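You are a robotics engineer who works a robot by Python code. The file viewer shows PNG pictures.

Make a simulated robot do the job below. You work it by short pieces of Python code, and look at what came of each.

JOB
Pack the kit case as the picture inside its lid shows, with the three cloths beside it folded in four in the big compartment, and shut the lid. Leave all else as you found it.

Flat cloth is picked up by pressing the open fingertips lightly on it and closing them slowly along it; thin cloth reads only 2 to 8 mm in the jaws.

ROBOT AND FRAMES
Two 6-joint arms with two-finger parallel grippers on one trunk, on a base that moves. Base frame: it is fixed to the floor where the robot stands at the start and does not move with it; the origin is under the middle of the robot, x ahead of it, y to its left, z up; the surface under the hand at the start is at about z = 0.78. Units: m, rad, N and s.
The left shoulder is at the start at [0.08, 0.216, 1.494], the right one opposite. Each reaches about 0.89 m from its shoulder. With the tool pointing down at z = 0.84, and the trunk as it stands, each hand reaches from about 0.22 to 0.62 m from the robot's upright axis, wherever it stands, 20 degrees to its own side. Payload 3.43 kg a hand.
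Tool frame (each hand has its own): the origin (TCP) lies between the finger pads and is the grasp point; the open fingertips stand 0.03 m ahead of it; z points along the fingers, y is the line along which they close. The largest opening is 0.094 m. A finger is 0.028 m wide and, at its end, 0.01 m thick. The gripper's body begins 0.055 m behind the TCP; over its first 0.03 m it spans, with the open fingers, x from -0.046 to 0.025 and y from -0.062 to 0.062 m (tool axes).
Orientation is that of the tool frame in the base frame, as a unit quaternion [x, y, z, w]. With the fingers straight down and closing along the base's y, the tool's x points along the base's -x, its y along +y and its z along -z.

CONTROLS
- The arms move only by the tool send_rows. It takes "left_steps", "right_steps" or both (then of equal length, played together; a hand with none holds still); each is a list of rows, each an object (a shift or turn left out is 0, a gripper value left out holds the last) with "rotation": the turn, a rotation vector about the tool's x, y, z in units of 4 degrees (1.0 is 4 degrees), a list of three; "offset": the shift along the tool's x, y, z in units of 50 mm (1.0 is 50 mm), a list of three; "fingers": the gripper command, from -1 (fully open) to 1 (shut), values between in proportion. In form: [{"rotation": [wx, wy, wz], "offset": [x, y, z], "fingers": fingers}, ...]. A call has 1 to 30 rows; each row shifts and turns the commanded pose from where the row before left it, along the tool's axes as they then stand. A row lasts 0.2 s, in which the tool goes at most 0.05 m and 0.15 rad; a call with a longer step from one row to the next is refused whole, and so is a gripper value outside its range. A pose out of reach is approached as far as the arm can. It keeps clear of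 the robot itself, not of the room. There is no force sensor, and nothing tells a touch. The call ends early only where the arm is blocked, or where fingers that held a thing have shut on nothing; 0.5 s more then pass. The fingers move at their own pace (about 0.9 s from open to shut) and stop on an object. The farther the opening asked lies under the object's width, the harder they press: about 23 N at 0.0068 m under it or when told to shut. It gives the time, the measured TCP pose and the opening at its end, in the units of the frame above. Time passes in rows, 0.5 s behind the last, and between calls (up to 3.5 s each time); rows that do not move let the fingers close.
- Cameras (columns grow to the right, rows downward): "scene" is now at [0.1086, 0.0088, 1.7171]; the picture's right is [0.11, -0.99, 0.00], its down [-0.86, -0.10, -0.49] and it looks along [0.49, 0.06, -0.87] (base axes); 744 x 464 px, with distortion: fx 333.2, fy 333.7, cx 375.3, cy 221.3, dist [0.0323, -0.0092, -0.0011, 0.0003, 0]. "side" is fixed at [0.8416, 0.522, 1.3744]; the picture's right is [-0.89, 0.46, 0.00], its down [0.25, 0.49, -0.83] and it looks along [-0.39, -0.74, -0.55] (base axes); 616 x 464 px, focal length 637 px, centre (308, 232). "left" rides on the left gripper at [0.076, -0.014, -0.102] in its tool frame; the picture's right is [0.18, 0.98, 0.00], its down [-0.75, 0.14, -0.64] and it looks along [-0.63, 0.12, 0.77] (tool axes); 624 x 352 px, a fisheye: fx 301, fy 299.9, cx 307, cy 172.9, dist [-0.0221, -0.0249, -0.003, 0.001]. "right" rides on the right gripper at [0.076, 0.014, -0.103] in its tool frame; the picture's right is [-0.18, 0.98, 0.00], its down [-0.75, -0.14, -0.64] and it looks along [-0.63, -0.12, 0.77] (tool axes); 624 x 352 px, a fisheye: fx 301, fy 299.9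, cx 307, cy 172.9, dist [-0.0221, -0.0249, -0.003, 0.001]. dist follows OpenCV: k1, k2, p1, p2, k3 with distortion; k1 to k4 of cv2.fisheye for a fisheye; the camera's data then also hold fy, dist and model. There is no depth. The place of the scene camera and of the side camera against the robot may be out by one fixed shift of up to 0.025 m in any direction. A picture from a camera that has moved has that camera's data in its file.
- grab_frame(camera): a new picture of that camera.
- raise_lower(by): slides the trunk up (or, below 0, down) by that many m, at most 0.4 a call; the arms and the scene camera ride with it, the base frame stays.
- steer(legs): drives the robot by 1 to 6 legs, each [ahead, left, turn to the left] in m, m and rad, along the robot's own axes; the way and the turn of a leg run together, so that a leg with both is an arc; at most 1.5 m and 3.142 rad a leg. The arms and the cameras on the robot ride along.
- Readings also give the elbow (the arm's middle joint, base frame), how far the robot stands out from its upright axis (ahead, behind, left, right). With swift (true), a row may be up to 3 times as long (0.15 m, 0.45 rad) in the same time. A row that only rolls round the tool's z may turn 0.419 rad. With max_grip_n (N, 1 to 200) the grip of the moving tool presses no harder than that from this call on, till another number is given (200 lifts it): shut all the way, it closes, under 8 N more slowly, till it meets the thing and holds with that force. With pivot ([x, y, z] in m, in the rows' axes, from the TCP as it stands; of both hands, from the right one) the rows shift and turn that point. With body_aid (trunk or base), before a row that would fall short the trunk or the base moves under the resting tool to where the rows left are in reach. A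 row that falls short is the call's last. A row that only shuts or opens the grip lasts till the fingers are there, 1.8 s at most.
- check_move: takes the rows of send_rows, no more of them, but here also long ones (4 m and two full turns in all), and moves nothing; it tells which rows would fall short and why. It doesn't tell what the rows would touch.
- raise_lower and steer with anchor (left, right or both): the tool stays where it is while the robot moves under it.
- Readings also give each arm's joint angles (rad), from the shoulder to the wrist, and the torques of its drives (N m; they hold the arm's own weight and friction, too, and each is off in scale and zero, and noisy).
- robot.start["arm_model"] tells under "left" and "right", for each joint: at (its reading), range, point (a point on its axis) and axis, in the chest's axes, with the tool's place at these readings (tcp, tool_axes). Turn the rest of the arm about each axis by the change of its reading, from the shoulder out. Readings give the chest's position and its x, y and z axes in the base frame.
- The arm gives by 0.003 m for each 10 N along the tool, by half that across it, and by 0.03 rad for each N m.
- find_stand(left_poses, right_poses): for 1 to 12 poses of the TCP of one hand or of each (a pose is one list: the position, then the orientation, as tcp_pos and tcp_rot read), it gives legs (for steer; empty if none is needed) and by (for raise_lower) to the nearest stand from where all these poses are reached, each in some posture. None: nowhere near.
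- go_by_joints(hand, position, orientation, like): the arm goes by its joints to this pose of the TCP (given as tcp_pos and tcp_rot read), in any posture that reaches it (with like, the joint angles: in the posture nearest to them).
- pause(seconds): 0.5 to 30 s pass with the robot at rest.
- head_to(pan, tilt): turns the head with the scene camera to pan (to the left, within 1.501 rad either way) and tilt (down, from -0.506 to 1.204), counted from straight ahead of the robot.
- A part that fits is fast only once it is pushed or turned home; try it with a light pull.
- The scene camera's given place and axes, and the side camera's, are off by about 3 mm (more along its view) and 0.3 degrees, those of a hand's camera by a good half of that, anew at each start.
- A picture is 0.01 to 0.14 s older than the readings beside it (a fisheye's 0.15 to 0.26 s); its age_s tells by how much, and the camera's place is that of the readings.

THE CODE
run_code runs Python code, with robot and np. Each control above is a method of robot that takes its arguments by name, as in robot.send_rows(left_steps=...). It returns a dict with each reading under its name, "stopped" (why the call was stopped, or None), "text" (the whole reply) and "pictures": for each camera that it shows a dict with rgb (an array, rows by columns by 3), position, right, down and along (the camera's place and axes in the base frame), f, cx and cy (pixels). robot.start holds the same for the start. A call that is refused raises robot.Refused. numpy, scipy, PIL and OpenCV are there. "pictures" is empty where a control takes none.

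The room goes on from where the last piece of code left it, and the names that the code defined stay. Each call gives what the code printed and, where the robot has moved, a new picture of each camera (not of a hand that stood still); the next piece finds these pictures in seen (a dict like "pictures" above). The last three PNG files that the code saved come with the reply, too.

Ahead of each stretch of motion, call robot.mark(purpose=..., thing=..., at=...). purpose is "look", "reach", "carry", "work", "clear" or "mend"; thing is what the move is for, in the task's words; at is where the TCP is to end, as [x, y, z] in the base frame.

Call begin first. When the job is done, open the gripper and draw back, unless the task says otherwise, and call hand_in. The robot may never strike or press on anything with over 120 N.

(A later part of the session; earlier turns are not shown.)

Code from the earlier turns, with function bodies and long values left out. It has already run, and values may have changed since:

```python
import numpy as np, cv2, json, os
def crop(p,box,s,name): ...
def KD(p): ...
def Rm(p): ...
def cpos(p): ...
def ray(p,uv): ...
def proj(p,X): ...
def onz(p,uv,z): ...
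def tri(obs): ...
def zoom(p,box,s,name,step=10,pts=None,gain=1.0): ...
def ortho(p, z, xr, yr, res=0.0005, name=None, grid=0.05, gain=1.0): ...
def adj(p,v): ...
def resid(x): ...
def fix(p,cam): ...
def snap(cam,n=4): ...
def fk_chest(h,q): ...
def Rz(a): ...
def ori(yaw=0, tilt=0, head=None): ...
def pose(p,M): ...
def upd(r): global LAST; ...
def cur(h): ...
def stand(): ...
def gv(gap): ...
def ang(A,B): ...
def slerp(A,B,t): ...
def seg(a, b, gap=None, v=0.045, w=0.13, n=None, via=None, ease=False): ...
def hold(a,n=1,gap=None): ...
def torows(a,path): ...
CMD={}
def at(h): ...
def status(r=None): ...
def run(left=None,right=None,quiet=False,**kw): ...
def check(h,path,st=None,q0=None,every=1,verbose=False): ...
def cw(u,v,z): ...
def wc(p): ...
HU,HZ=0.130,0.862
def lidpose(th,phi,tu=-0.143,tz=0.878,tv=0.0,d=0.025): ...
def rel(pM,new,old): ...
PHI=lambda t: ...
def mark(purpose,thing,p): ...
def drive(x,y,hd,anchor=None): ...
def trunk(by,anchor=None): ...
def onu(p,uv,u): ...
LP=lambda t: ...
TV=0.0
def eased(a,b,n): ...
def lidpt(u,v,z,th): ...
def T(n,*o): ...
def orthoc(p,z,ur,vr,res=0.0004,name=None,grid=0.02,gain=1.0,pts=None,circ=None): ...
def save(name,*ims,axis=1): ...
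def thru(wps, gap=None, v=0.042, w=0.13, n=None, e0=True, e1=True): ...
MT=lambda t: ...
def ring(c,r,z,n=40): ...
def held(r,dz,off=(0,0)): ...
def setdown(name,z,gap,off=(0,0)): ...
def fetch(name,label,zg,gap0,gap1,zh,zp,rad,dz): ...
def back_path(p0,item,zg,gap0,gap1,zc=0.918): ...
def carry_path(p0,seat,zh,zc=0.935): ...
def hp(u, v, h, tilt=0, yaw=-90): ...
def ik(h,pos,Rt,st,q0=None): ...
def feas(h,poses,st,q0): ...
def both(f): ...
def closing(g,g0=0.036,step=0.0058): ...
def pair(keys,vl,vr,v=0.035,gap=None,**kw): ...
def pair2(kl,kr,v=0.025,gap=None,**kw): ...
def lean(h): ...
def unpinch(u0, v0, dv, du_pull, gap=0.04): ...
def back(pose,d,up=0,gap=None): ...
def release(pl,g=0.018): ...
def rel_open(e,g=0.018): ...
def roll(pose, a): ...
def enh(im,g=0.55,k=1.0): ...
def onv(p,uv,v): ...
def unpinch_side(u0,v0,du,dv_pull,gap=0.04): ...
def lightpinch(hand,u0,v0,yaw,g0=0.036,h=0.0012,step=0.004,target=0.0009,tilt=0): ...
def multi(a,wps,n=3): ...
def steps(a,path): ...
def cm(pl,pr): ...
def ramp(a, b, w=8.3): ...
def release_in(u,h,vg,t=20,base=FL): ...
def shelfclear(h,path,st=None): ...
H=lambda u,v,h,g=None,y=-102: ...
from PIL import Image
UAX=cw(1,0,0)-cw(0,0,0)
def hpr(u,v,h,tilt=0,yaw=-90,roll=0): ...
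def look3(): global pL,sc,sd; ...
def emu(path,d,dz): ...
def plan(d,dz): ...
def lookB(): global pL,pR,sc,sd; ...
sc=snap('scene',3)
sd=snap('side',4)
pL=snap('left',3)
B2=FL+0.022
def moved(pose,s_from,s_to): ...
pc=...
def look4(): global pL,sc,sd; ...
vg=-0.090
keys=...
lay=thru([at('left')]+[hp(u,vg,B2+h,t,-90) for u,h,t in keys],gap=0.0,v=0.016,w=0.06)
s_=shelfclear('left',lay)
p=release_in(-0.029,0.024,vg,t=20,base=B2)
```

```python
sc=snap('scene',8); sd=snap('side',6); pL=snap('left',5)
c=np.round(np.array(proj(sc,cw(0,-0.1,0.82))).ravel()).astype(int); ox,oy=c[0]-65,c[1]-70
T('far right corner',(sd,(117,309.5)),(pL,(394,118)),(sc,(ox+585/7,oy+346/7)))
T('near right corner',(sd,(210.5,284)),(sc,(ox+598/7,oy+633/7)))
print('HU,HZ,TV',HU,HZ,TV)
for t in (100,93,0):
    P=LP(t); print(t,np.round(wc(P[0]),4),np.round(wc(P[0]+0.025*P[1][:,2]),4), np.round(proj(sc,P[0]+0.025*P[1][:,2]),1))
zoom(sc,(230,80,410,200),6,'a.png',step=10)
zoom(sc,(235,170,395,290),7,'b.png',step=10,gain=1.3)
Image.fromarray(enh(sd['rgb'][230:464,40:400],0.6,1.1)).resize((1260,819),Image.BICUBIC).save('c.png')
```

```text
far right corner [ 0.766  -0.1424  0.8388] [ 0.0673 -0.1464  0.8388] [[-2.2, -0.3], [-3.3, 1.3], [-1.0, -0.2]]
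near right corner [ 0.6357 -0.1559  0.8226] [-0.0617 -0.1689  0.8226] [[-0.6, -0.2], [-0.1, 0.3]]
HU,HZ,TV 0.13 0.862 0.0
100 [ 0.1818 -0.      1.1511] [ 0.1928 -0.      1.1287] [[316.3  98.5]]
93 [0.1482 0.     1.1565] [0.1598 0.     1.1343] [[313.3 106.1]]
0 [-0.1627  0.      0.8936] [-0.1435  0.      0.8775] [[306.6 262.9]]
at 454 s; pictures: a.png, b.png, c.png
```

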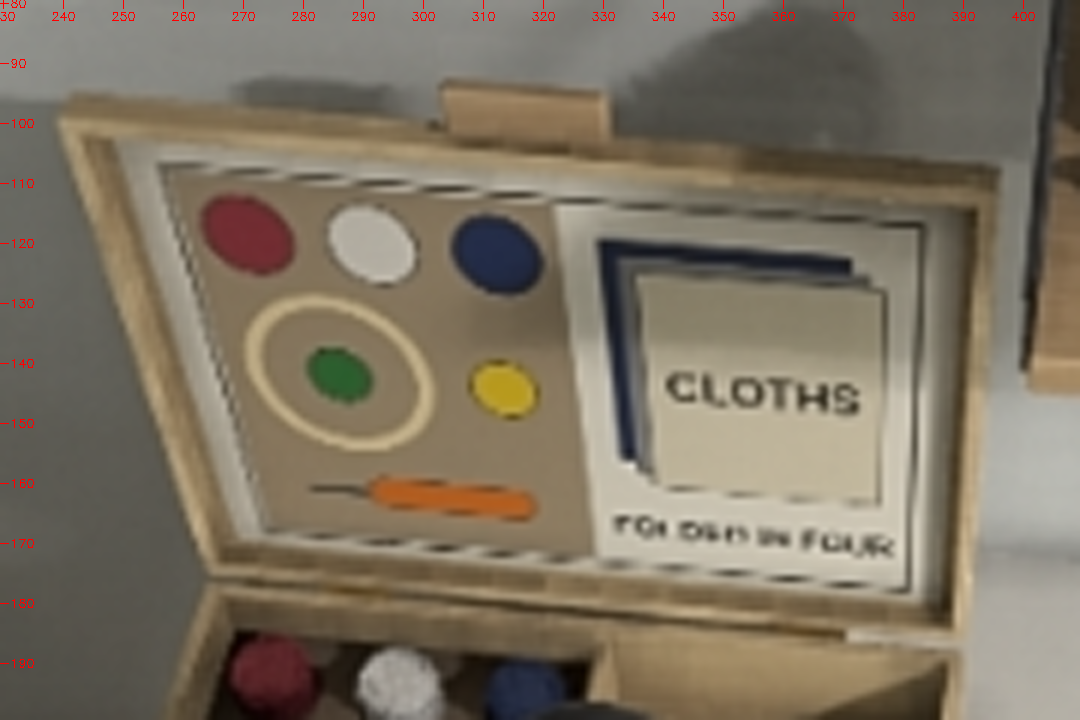

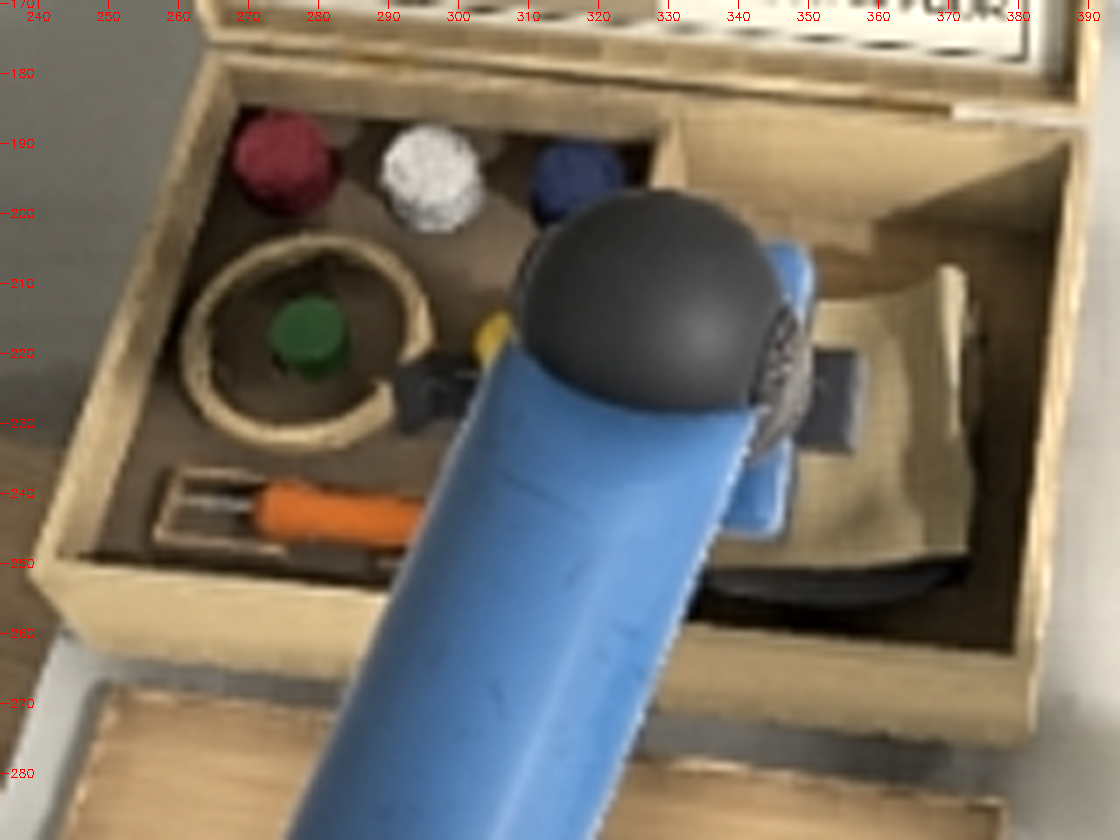

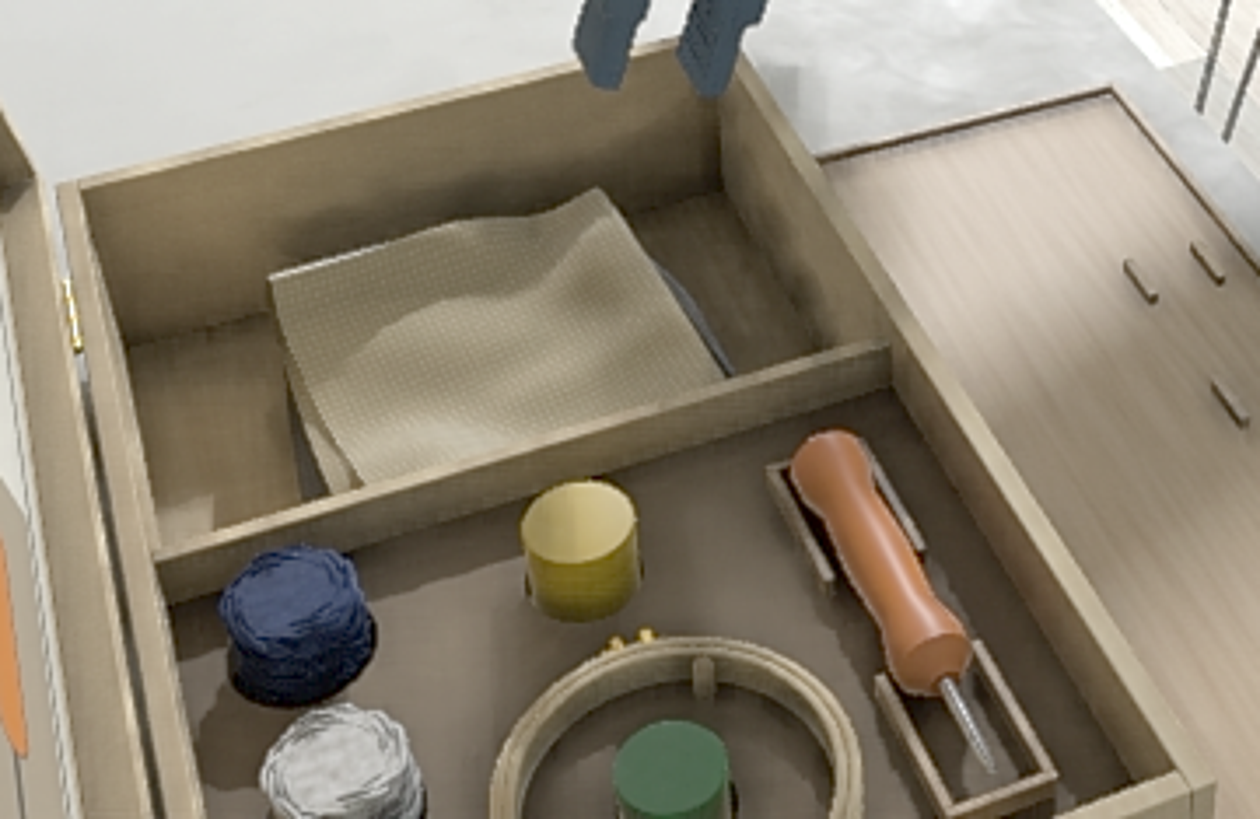

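```python
G=LP(100); UP=np.array([0,0,1.0])
pre=(G[0]-0.045*UAX+0.024*UP,G[1])
w1=hp(-0.045,-0.06,0.235,22,-58); w2=hp(0.05,-0.015,0.34,25,-15)
p=thru([at('left'),w1,w2,pre],gap=0.092,v=0.04,w=0.13)
print(len(p),steps(at('left'),p),shelfclear('left',p)); q=check('left',p)
for x in p[-4:]:
    _,_,el,wr=ik('left',x[0],x[1],stand(),q); print(np.round(wc(x[0]),3),np.round(wc(wr),3),np.round(wc(el),3))
assert cm(p,hold(at('right'),len(p),0.03))
mark('reach','the lid, by its tab',G[0])
run(left=p)
sc=snap('scene',4); sd=snap('side',4); pL=snap('left',4)
for nm,X in [('centre',G[0]+0.025*G[1][:,2])]: print(nm,np.round(proj(pL,X),1))
zoom(pL,(160,40,470,280),4,'a.png',step=10)
```

```text
14 (np.float64(0.0397), np.float64(0.13)) (np.float64(0.116), 8)
left rows 14 worst 0.0000 qmin [-0.21 -0.02  0.    1.5  -0.07 -1.8  -1.28] qmax [ 0.02  0.63  0.    2.    0.01 -1.43 -0.02] elbow zmin 1.13 max dq 0.13
[ 0.054 -0.012  1.154] [-0.034 -0.012  1.34 ] [-0.307 -0.013  1.175]
[ 0.091 -0.006  1.166] [ 0.003 -0.006  1.35 ] [-0.276 -0.01   1.194]
[ 0.12  -0.002  1.172] [ 0.03  -0.002  1.356] [-0.255 -0.008  1.211]
[ 0.137 -0.     1.175] [ 0.047 -0.     1.359] [-0.242 -0.007  1.222]
every row is in reach
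left p=[ 0.8445 -0.0035  1.1756] gap=0.0921 q=[0.026, 0.632, 0.0, 1.501, 0.016, -1.677, -0.021] tq=[0.66, 20.52, 0.61, 10.21, 0.1, 0.84, -0.12] err=[-0.001  -0.0023  0.0005] 0.005
right p=[ 0.4494 -0.3759  0.9348] gap=0.0300 q=[-0.211, -0.389, 0.0, 2.051, -0.042, -1.456, 1.25] tq=[0.77, 2.76, 0.68, 4.74, -0.03, 0.21, -0.17]
stand [0.1297, -0.1811, -0.068, 1.4925] t 457.6 stopped None
centre [[303.9 132.4]]
at 458 s; pictures: scene, left, side, a.png
```

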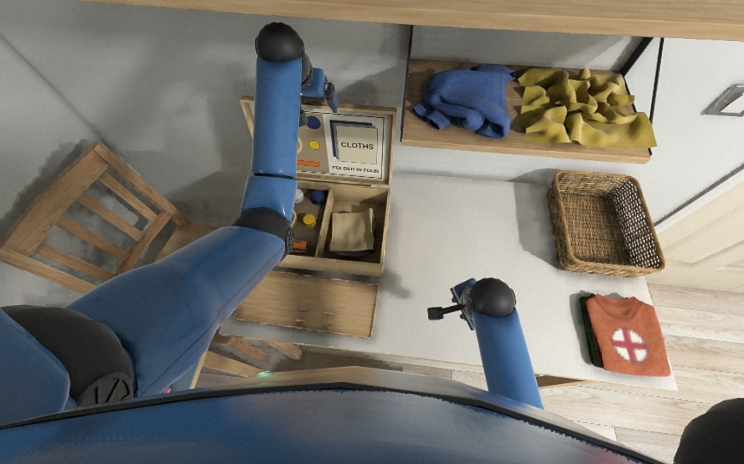

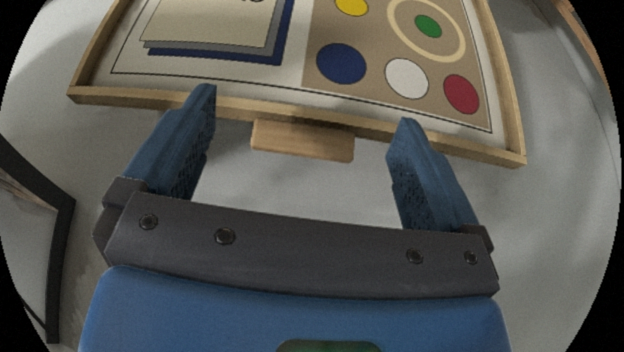

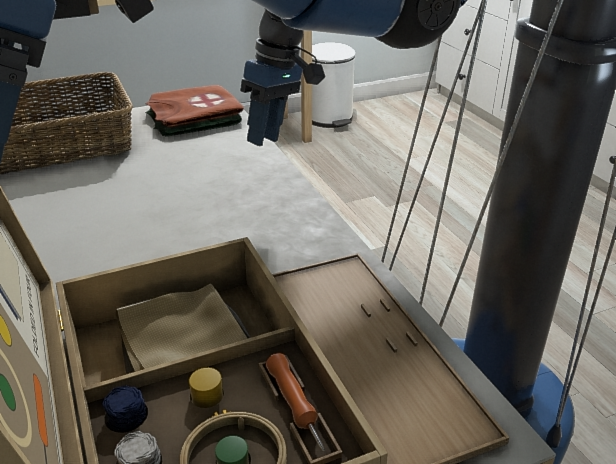

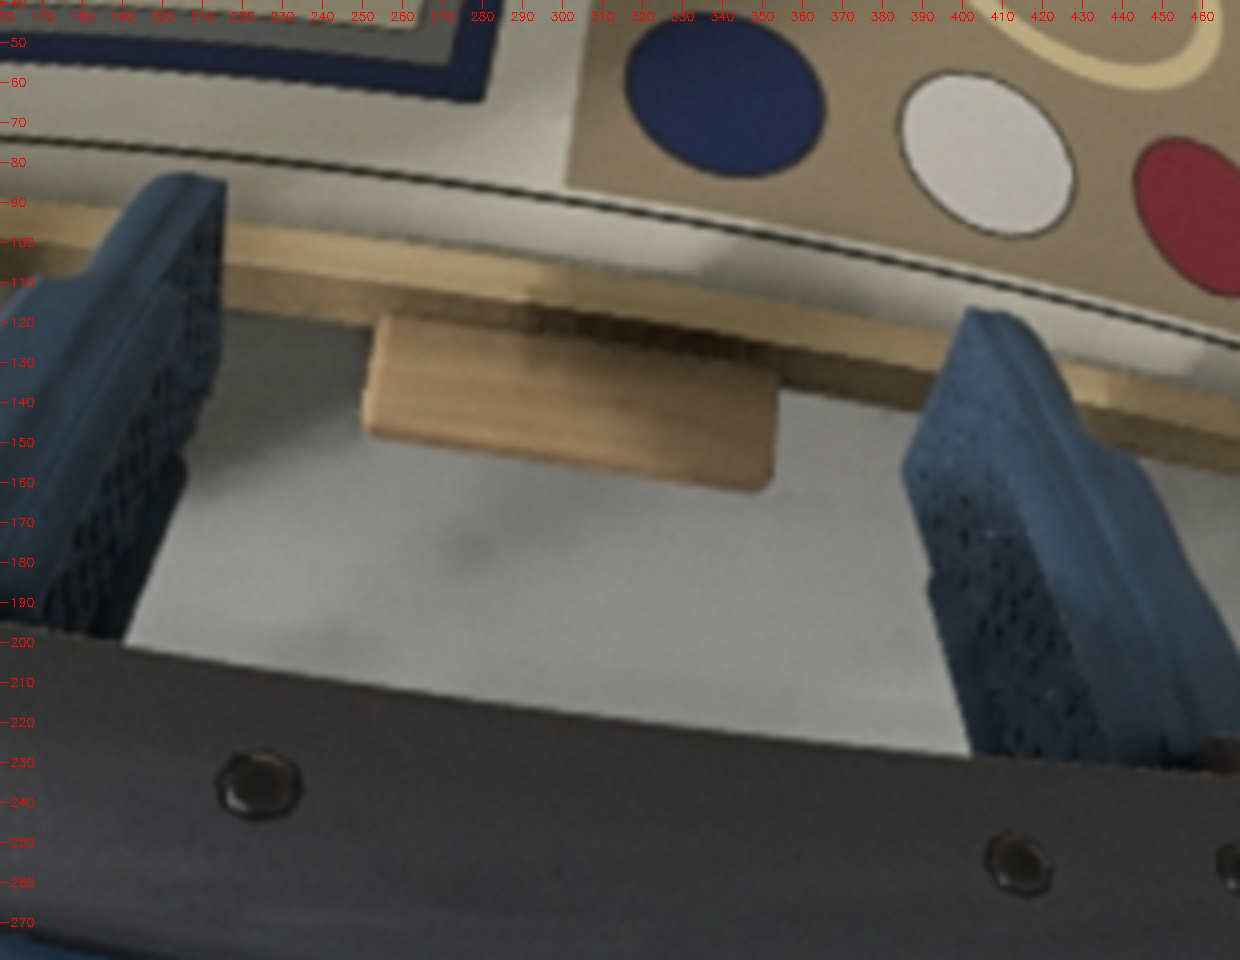

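```python
A=T('top right',(pL,(251,148)),(sc,(330.5,96)))
Bq=T('top left',(pL,(352,161)),(sc,(303.5,94.3)))
Cq=T('base right',(pL,(255,118)),(sc,(331,103.7)))
Dq=T('base left',(pL,(354,133)),(sc,(304.2,101.8)))
T('lid corner right',(pL,(67.5,94.5)),(sc,(395.5,110.5)))
T('lid corner left',(pL,(527,161)),(sc,(239.3,99.3)))
# depth from the known width
def ray(p,uv):
    X=onz(p,uv,p['position'][2]-0.1); d=np.array(X)-np.array(p['position']); return d/np.linalg.norm(d)
for a,b in [((250.5,146),(353,160)),((254.5,119),(354.5,134))]:
    ra,rb=ray(pL,a),ray(pL,b); o=np.array(pL['position'])
    # both at equal z
    k=ra[2]/rb[2]; s=0.070/np.linalg.norm(ra-k*rb)
    print(np.round(wc(o+s*ra),4),np.round(wc(o+s*k*rb),4))
print(cur('left')[0]-at('left')[0])
Image.fromarray(enh(sc['rgb'][185:275,305:395],0.75,1.0)).resize((900,900),Image.BICUBIC).save('a.png')
```

```text
top right [ 0.8993 -0.0401  1.1431] [ 0.1932 -0.035   1.1431] [[-2.7, -4.7], [-0.9, -1.3]]
top left [0.8873 0.0226 1.1525] [0.1769 0.0267 1.1525] [[-3.8, -1.2], [-1.0, -0.2]]
base right [ 0.896  -0.0401  1.1221] [ 0.1899 -0.0353  1.1221] [[-1.3, -3.9], [-0.5, -1.1]]
base left [0.8793 0.0222 1.1375] [0.1689 0.0258 1.1375] [[-3.0, -1.3], [-0.8, -0.3]]
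lid corner right [ 0.88   -0.202   1.1209] [ 0.1852 -0.1979  1.1209] [[-0.1, -3.0], [-0.0, -1.1]]
lid corner left [0.8929 0.1854 1.126 ] [0.1711 0.1895 1.126 ] [[0.0, -0.1], [0.0, -0.1]]
Traceback (most recent call last):
  File "code2", line 27, in onz
    d=ray(p,uv); o=cpos(p); t=(z-o[2])/d[:,2]; r=o+d*t[:,None]
  File "code175", line 10, in ray
    X=onz(p,uv,p['position'][2]-0.1); d=np.array(X)-np.array(p['position']); return d/np.linalg.norm(d)
  File "code2", line 27, in onz
    d=ray(p,uv); o=cpos(p); t=(z-o[2])/d[:,2]; r=o+d*t[:,None]
  File "code175", line 10, in ray
    X=onz(p,uv,p['position'][2]-0.1); d=np.array(X)-np.array(p['position']); return d/np.linalg.norm(d)
RecursionError: maximum recursion depth exceeded
at 458 s; pictures: none, as the robot has not moved
```

```python
import linecache,re,ast
found=None
for i in range(1,175):
    src=''.join(linecache.getlines('code%d'%i))
    if re.search(r'^def ray\(',src,re.M):
        for node in ast.parse(src).body:
            if isinstance(node,ast.FunctionDef) and node.name=='ray': found=(i,ast.get_source_segment(src,node))
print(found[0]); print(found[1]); exec(found[1])
o=cpos(pL)
for a,b in [((250.5,146),(353,160)),((254.5,119),(354.5,134))]:
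    ra,rb=ray(pL,a)[0],ray(pL,b)[0]
    k=(ra@UAX)/(rb@UAX); s=0.070/np.linalg.norm(ra-k*rb)
    print(np.round(wc(o+s*ra),4),np.round(wc(o+s*k*rb),4))
a,b=(67.5,94.5),(527,161)
ra,rb=ray(pL,a)[0],ray(pL,b)[0]; k=(ra@UAX)/(rb@UAX); s=0.397/np.linalg.norm(ra-k*rb); print('lid corners',np.round(wc(o+s*ra),4),np.round(wc(o+s*k*rb),4))
print(cur('left')[0]-at('left')[0])
Image.fromarray(enh(sc['rgb'][185:275,305:395],0.75,1.0)).resize((900,900),Image.BICUBIC).save('a.png')
```

```text
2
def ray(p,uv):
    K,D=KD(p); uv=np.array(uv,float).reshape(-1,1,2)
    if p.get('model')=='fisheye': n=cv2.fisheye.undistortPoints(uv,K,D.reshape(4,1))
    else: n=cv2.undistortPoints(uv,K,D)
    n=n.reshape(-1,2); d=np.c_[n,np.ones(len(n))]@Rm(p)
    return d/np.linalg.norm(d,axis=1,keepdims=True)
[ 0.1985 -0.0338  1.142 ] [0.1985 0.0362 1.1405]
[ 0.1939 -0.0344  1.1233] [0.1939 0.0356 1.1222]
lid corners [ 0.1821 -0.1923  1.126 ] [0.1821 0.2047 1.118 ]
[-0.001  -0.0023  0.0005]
at 458 s; pictures: a.png
```

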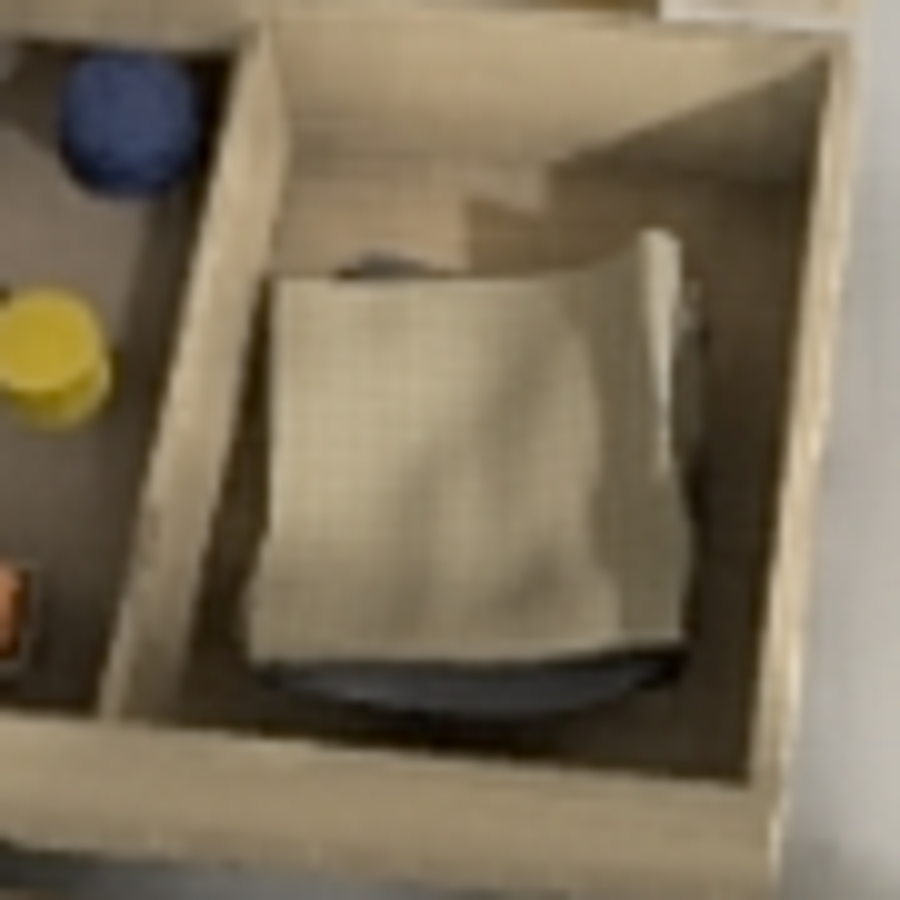

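```python
HU,HZ=0.1325,0.864
LP=lambda t:lidpose(t,PHI(t),tu=-0.1445,tz=0.8775,tv=0.0)
CMD['left']=(CMD['left'][0]+np.array([-0.001,-0.002,0.0002]),CMD['left'][1])
G=LP(100); print(np.round(wc(G[0]+0.025*G[1][:,2]),4))
p=thru([at('left'),(G[0]-0.015*UAX+0.008*UP,G[1]),G],gap=0.092,v=0.016)
arc=[LP(t)+(0.0,) for t in eased(100,0,28)]
print(len(p),steps(G,arc))
full=p+arc; 
assert cm(full,hold(at('right'),len(full),0.03))
mark('reach','the lid, by its tab',G[0])
run(left=p,quiet=True)
pL=snap('left',3); zoom(pL,(160,40,470,280),3,'a.png',step=10)
run(left=[(G[0],G[1],0.0)],max_grip_n=18)
pL=snap('left',3); zoom(pL,(160,40,470,280),3,'b.png',step=10)
```

```text
[ 0.1939 -0.      1.1344]
5 (np.float64(0.0237), np.float64(0.02))
every row is in reach
left p=[ 0.8916 -0.0035  1.1569] gap=0.0699 q=[0.028, 0.744, 0.0, 1.23, 0.014, -1.518, -0.026] tq=[-0.39, 22.18, 0.85, 11.16, 0.81, 0.67, -0.16] err=[ 0.0001  0.001  -0.    ] 0.005
right p=[ 0.4497 -0.3753  0.9349] gap=0.0300 q=[-0.211, -0.389, 0.0, 2.051, -0.042, -1.457, 1.25] tq=[0.53, 2.46, 0.62, 4.79, -0.05, 0.27, -0.14]
stand [0.1297, -0.181, -0.068, 1.4925] t 460.3 stopped None
at 460 s; pictures: scene, left, side, a.png, b.png
```

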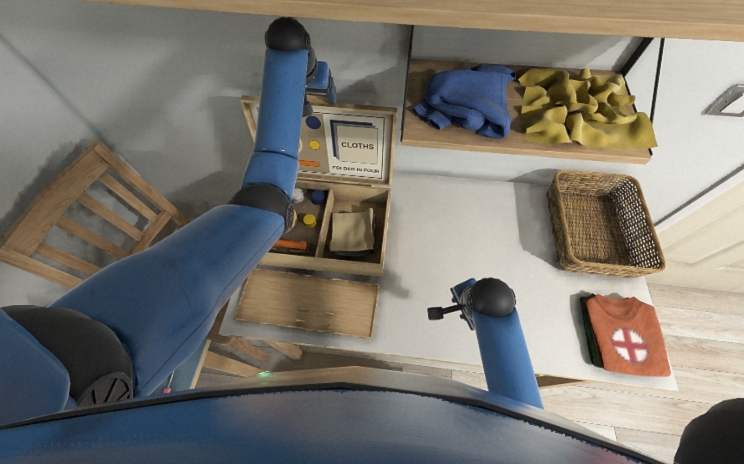

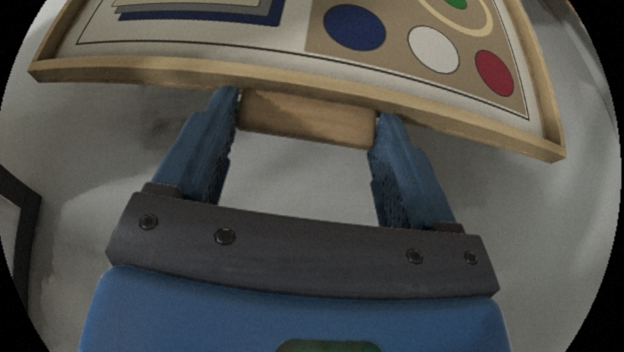

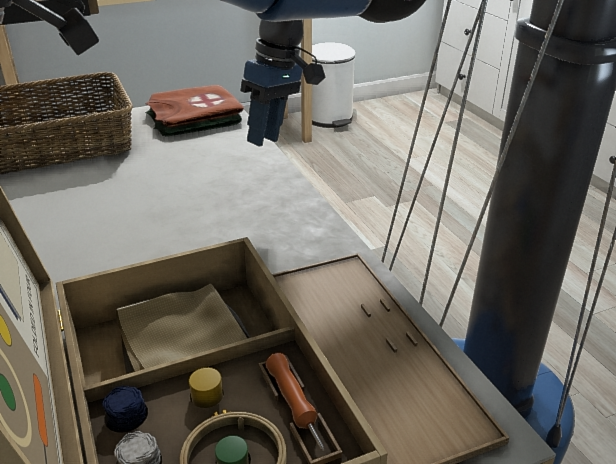

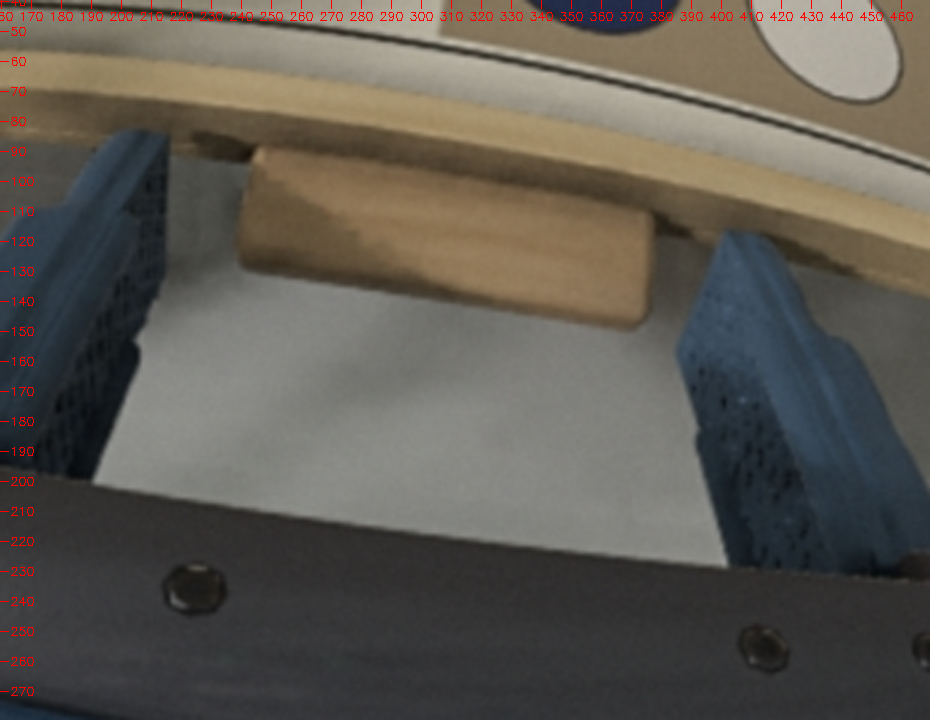

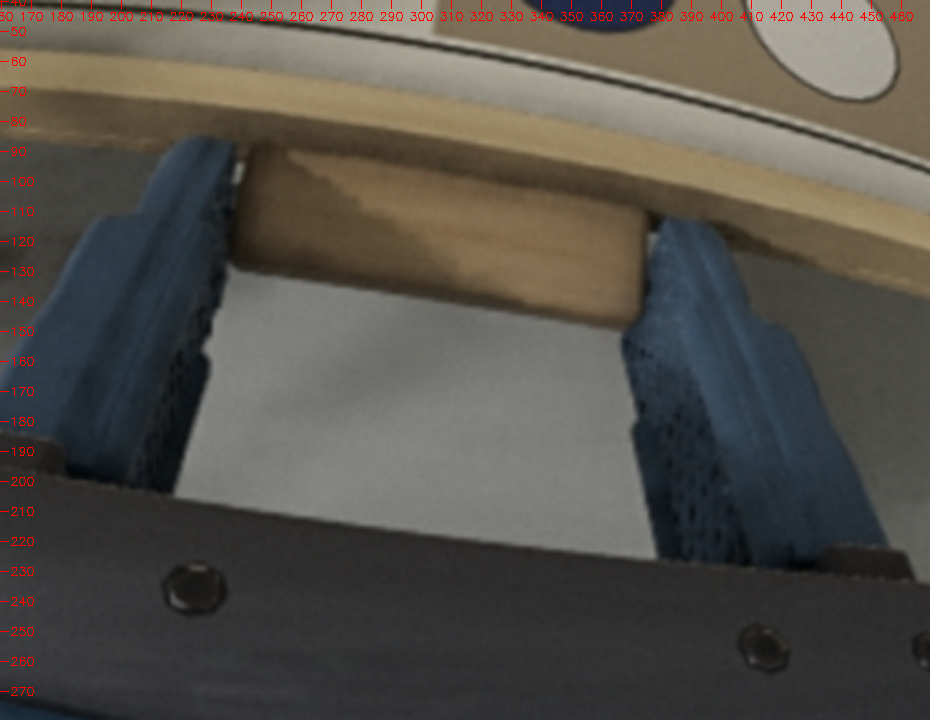

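```python
LP=lambda t:lidpose(t,PHI(t),tu=-0.1445,tz=0.8775,tv=0.001)
ts=list(eased(100,1.6,28))+[0.7,0.0]
arc=[LP(t)+(0.0,) for t in ts]
print(steps(at('left'),arc))
mark('work','the lid, shut it',arc[-1][0])
run(left=arc,max_grip_n=18)
sc=snap('scene',4); sd=snap('side',4); pL=snap('left',4)
Image.fromarray(enh(pL['rgb'],0.7,1.0)).resize((1248,704),Image.BICUBIC).save('a.png')
Image.fromarray(enh(sd['rgb'][190:464,20:440],0.7,1.0)).resize((1260,822),Image.BICUBIC).save('b.png')
```

```text
(np.float64(0.0233), np.float64(0.02))
left p=[0.5446 0.0199 0.8938] gap=0.0699 q=[0.096, -0.461, 0.0, 1.742, 0.178, -0.415, -0.223] tq=[2.21, 3.36, 1.25, 11.61, -0.15, 1.41, 0.0] err=[-0.0012 -0.0008  0.0002] 0.002
right p=[ 0.4491 -0.3764  0.9348] gap=0.0300 q=[-0.211, -0.389, 0.0, 2.051, -0.042, -1.457, 1.25] tq=[0.65, 2.33, 0.84, 4.86, -0.04, 0.26, -0.16]
stand [0.1297, -0.1811, -0.068, 1.4926] t 466.6 stopped None
at 467 s; pictures: scene, left, side, a.png, b.png
```

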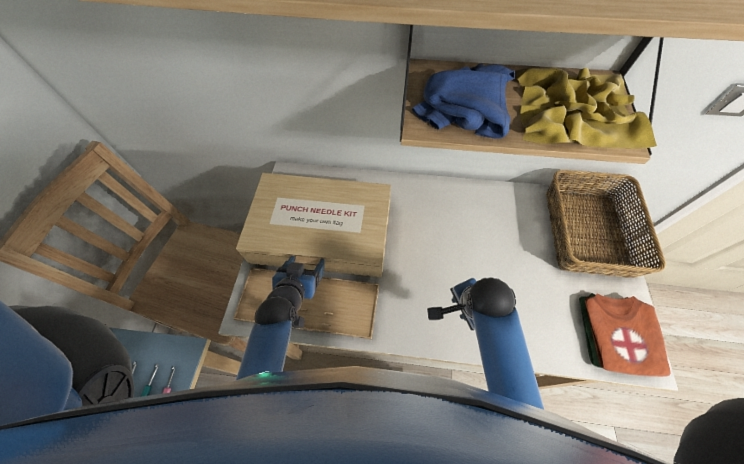

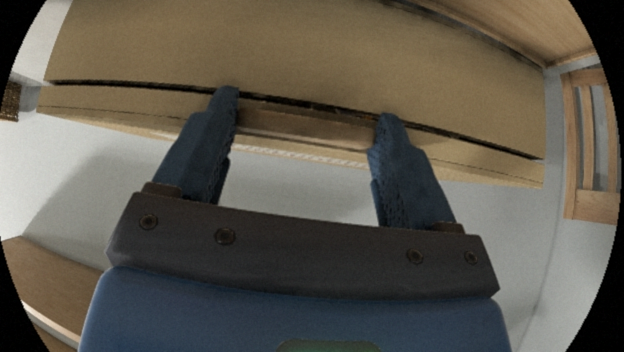

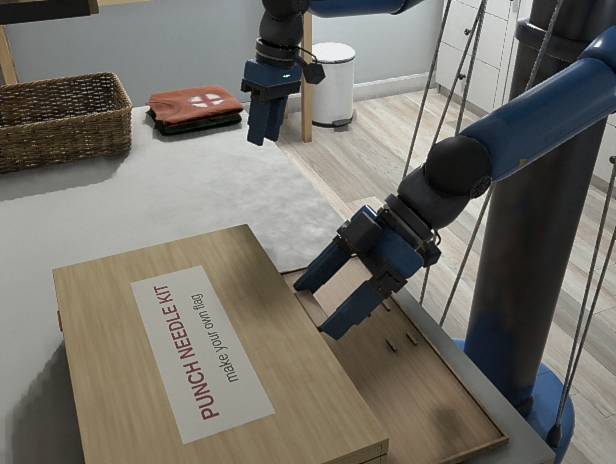

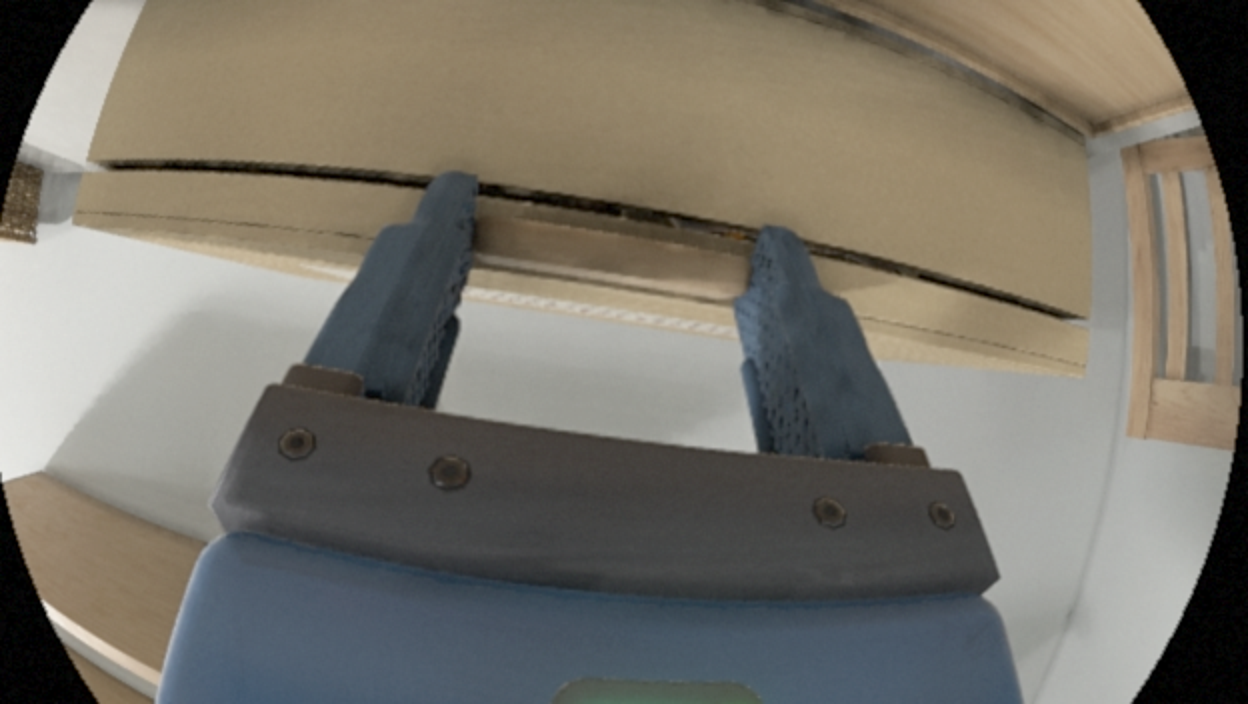

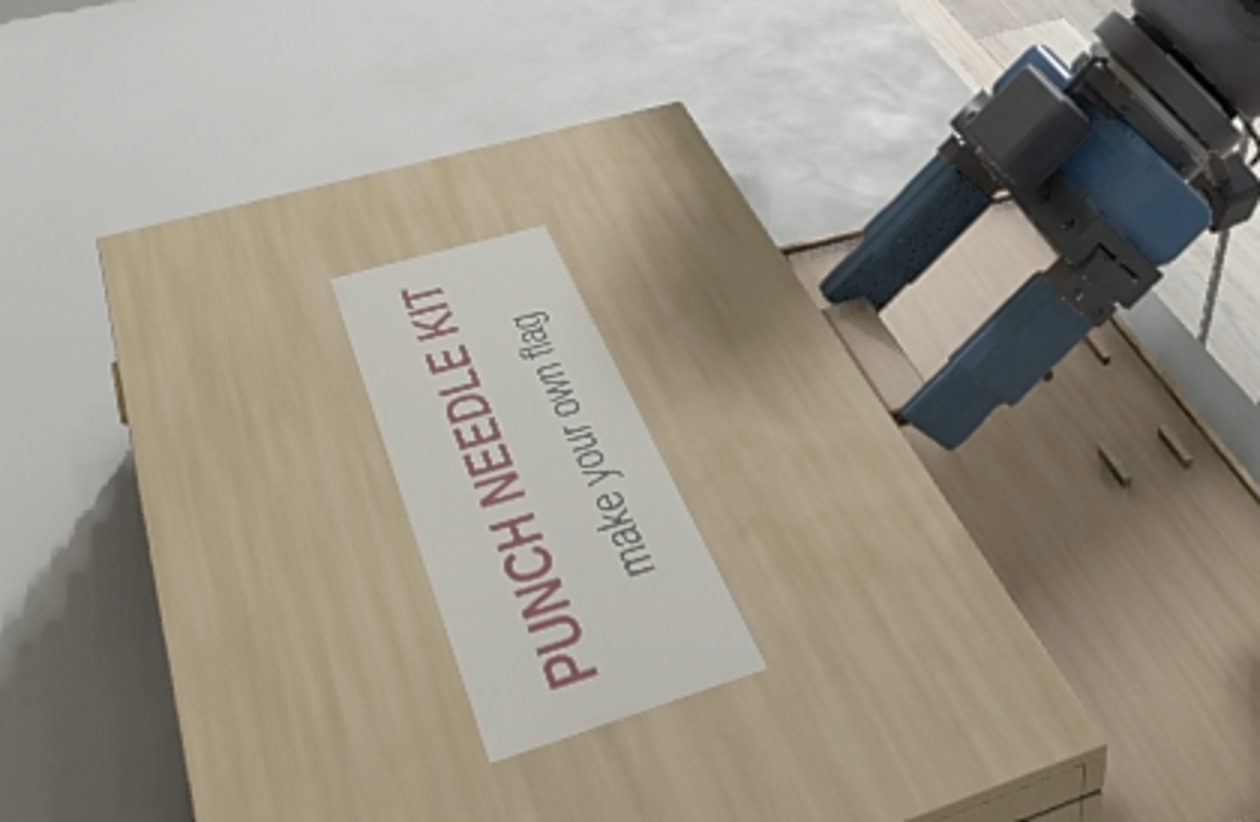

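```python
p=[LP(t)+(0.0,) for t in (-0.4,-0.75)]
mark('work','the lid, shut it',p[-1][0])
run(left=p,max_grip_n=18)
pL=snap('left',4)
Image.fromarray(enh(pL['rgb'],0.7,1.0)).resize((1248,704),Image.BICUBIC).save('a.png')
e=at('left')
for end in [hp(-0.215,0.005,0.175,32,-5),hp(-0.205,0.01,0.19,25,-10),hp(-0.2,0.0,0.16,40,0)]:
    pq=[(e[0],e[1],0.092)]+thru([e,back(e,0.022,0.006)[:2],end],gap=0.092,v=0.03)
    cm(pq,hold(at('right'),len(pq),0.03))
```

```text
left p=[0.5444 0.0199 0.8923] gap=0.0699 q=[0.099, -0.459, 0.0, 1.733, 0.19, -0.405, -0.237] tq=[2.22, 0.95, 0.46, 8.3, -0.03, 0.73, -0.18] err=[-0.0012 -0.0008  0.0024] 0.002
right p=[ 0.4486 -0.3766  0.9349] gap=0.0300 q=[-0.211, -0.389, 0.0, 2.051, -0.042, -1.456, 1.25] tq=[0.43, 2.49, 0.78, 4.73, -0.08, 0.25, -0.15]
stand [0.1297, -0.1811, -0.068, 1.4927] t 467.4 stopped None
every row is in reach
every row is in reach
every row is in reach
at 467 s; pictures: scene, side, a.png
```

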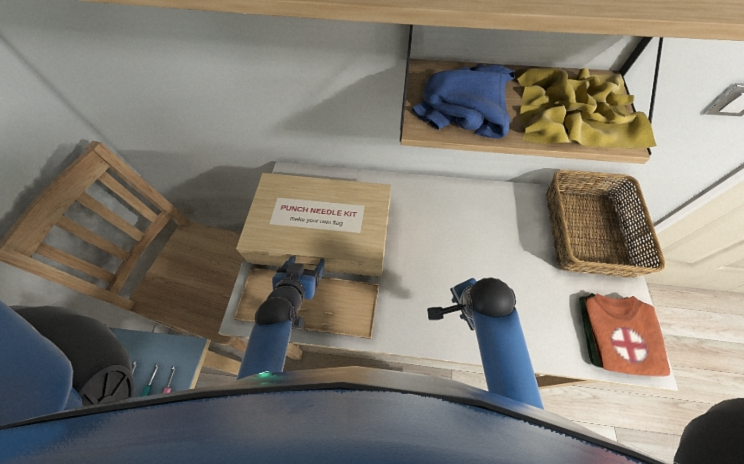

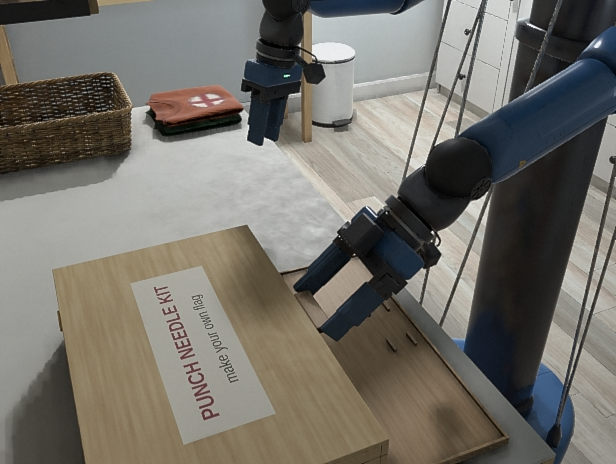

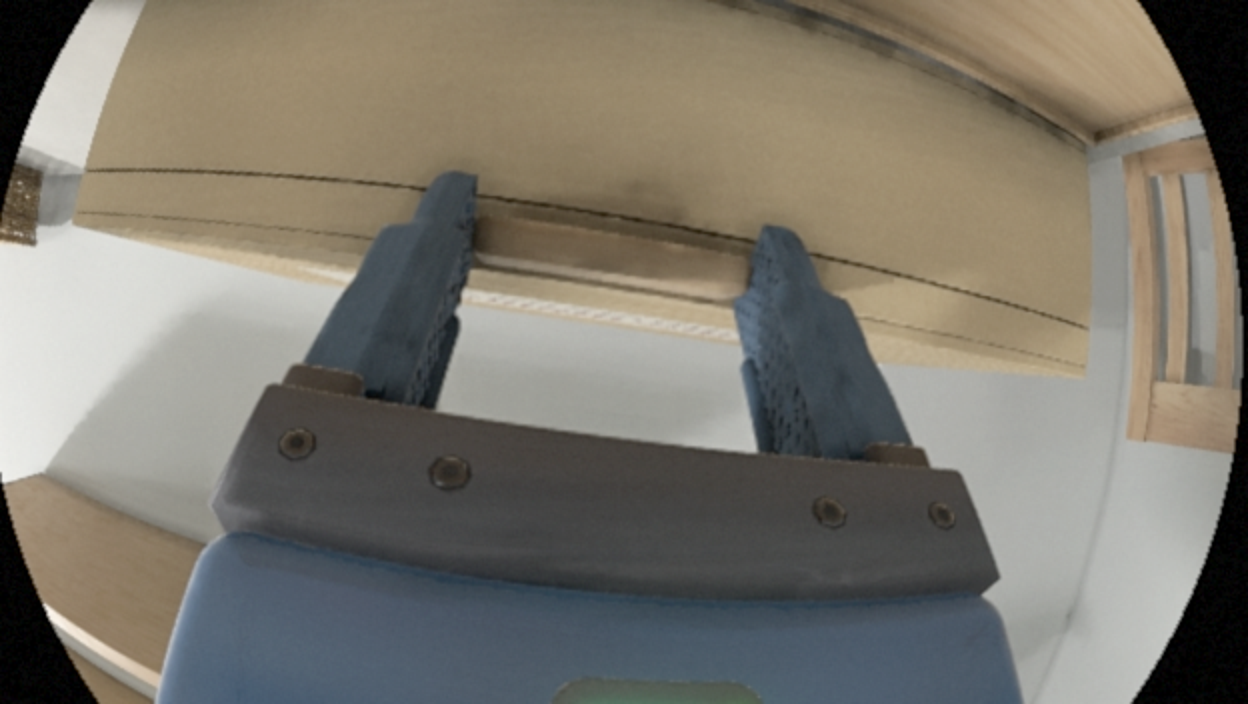

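```python
e=at('left')
pq=[(e[0],e[1],0.092)]+thru([e,back(e,0.022,0.006)[:2],hp(-0.215,0.005,0.175,32,-5)],gap=0.092,v=0.03)
mark('clear','the lid, let go',pq[-1][0])
run(left=pq,right=hold(at('right'),len(pq),0.092),max_grip_n=200)
sc=snap('scene',6); sd=snap('side',6); pL=snap('left',4)
Image.fromarray(enh(pL['rgb'],0.7,1.0)).resize((1248,704),Image.BICUBIC).save('a.png')
Image.fromarray(enh(sd['rgb'][190:464,20:440],0.7,1.0)).resize((1260,822),Image.BICUBIC).save('b.png')
st_=robot.start['pictures']['side']['rgb']
Image.fromarray(np.concatenate([st_,sd['rgb'].astype(np.uint8)],axis=1)).save('c.png')
```

```text
left p=[0.4792 0.0298 0.9804] gap=0.0918 q=[0.143, -0.59, 0.0, 2.224, 0.087, -1.079, -0.25] tq=[0.85, -0.25, 0.74, 10.66, 0.38, 0.95, -0.15] err=[ 0.0002  0.0004 -0.    ] 0.005
right p=[ 0.4497 -0.3762  0.9347] gap=0.0921 q=[-0.208, -0.387, 0.0, 2.051, -0.04, -1.456, 1.246] tq=[0.65, 2.41, 0.78, 4.74, -0.04, 0.26, -0.16] err=[ 0.0011  0.0004 -0.0002] 0.000
stand [0.1297, -0.1811, -0.068, 1.4926] t 470.1 stopped None
at 470 s; pictures: scene, right, left, side, a.png, b.png, c.png
```

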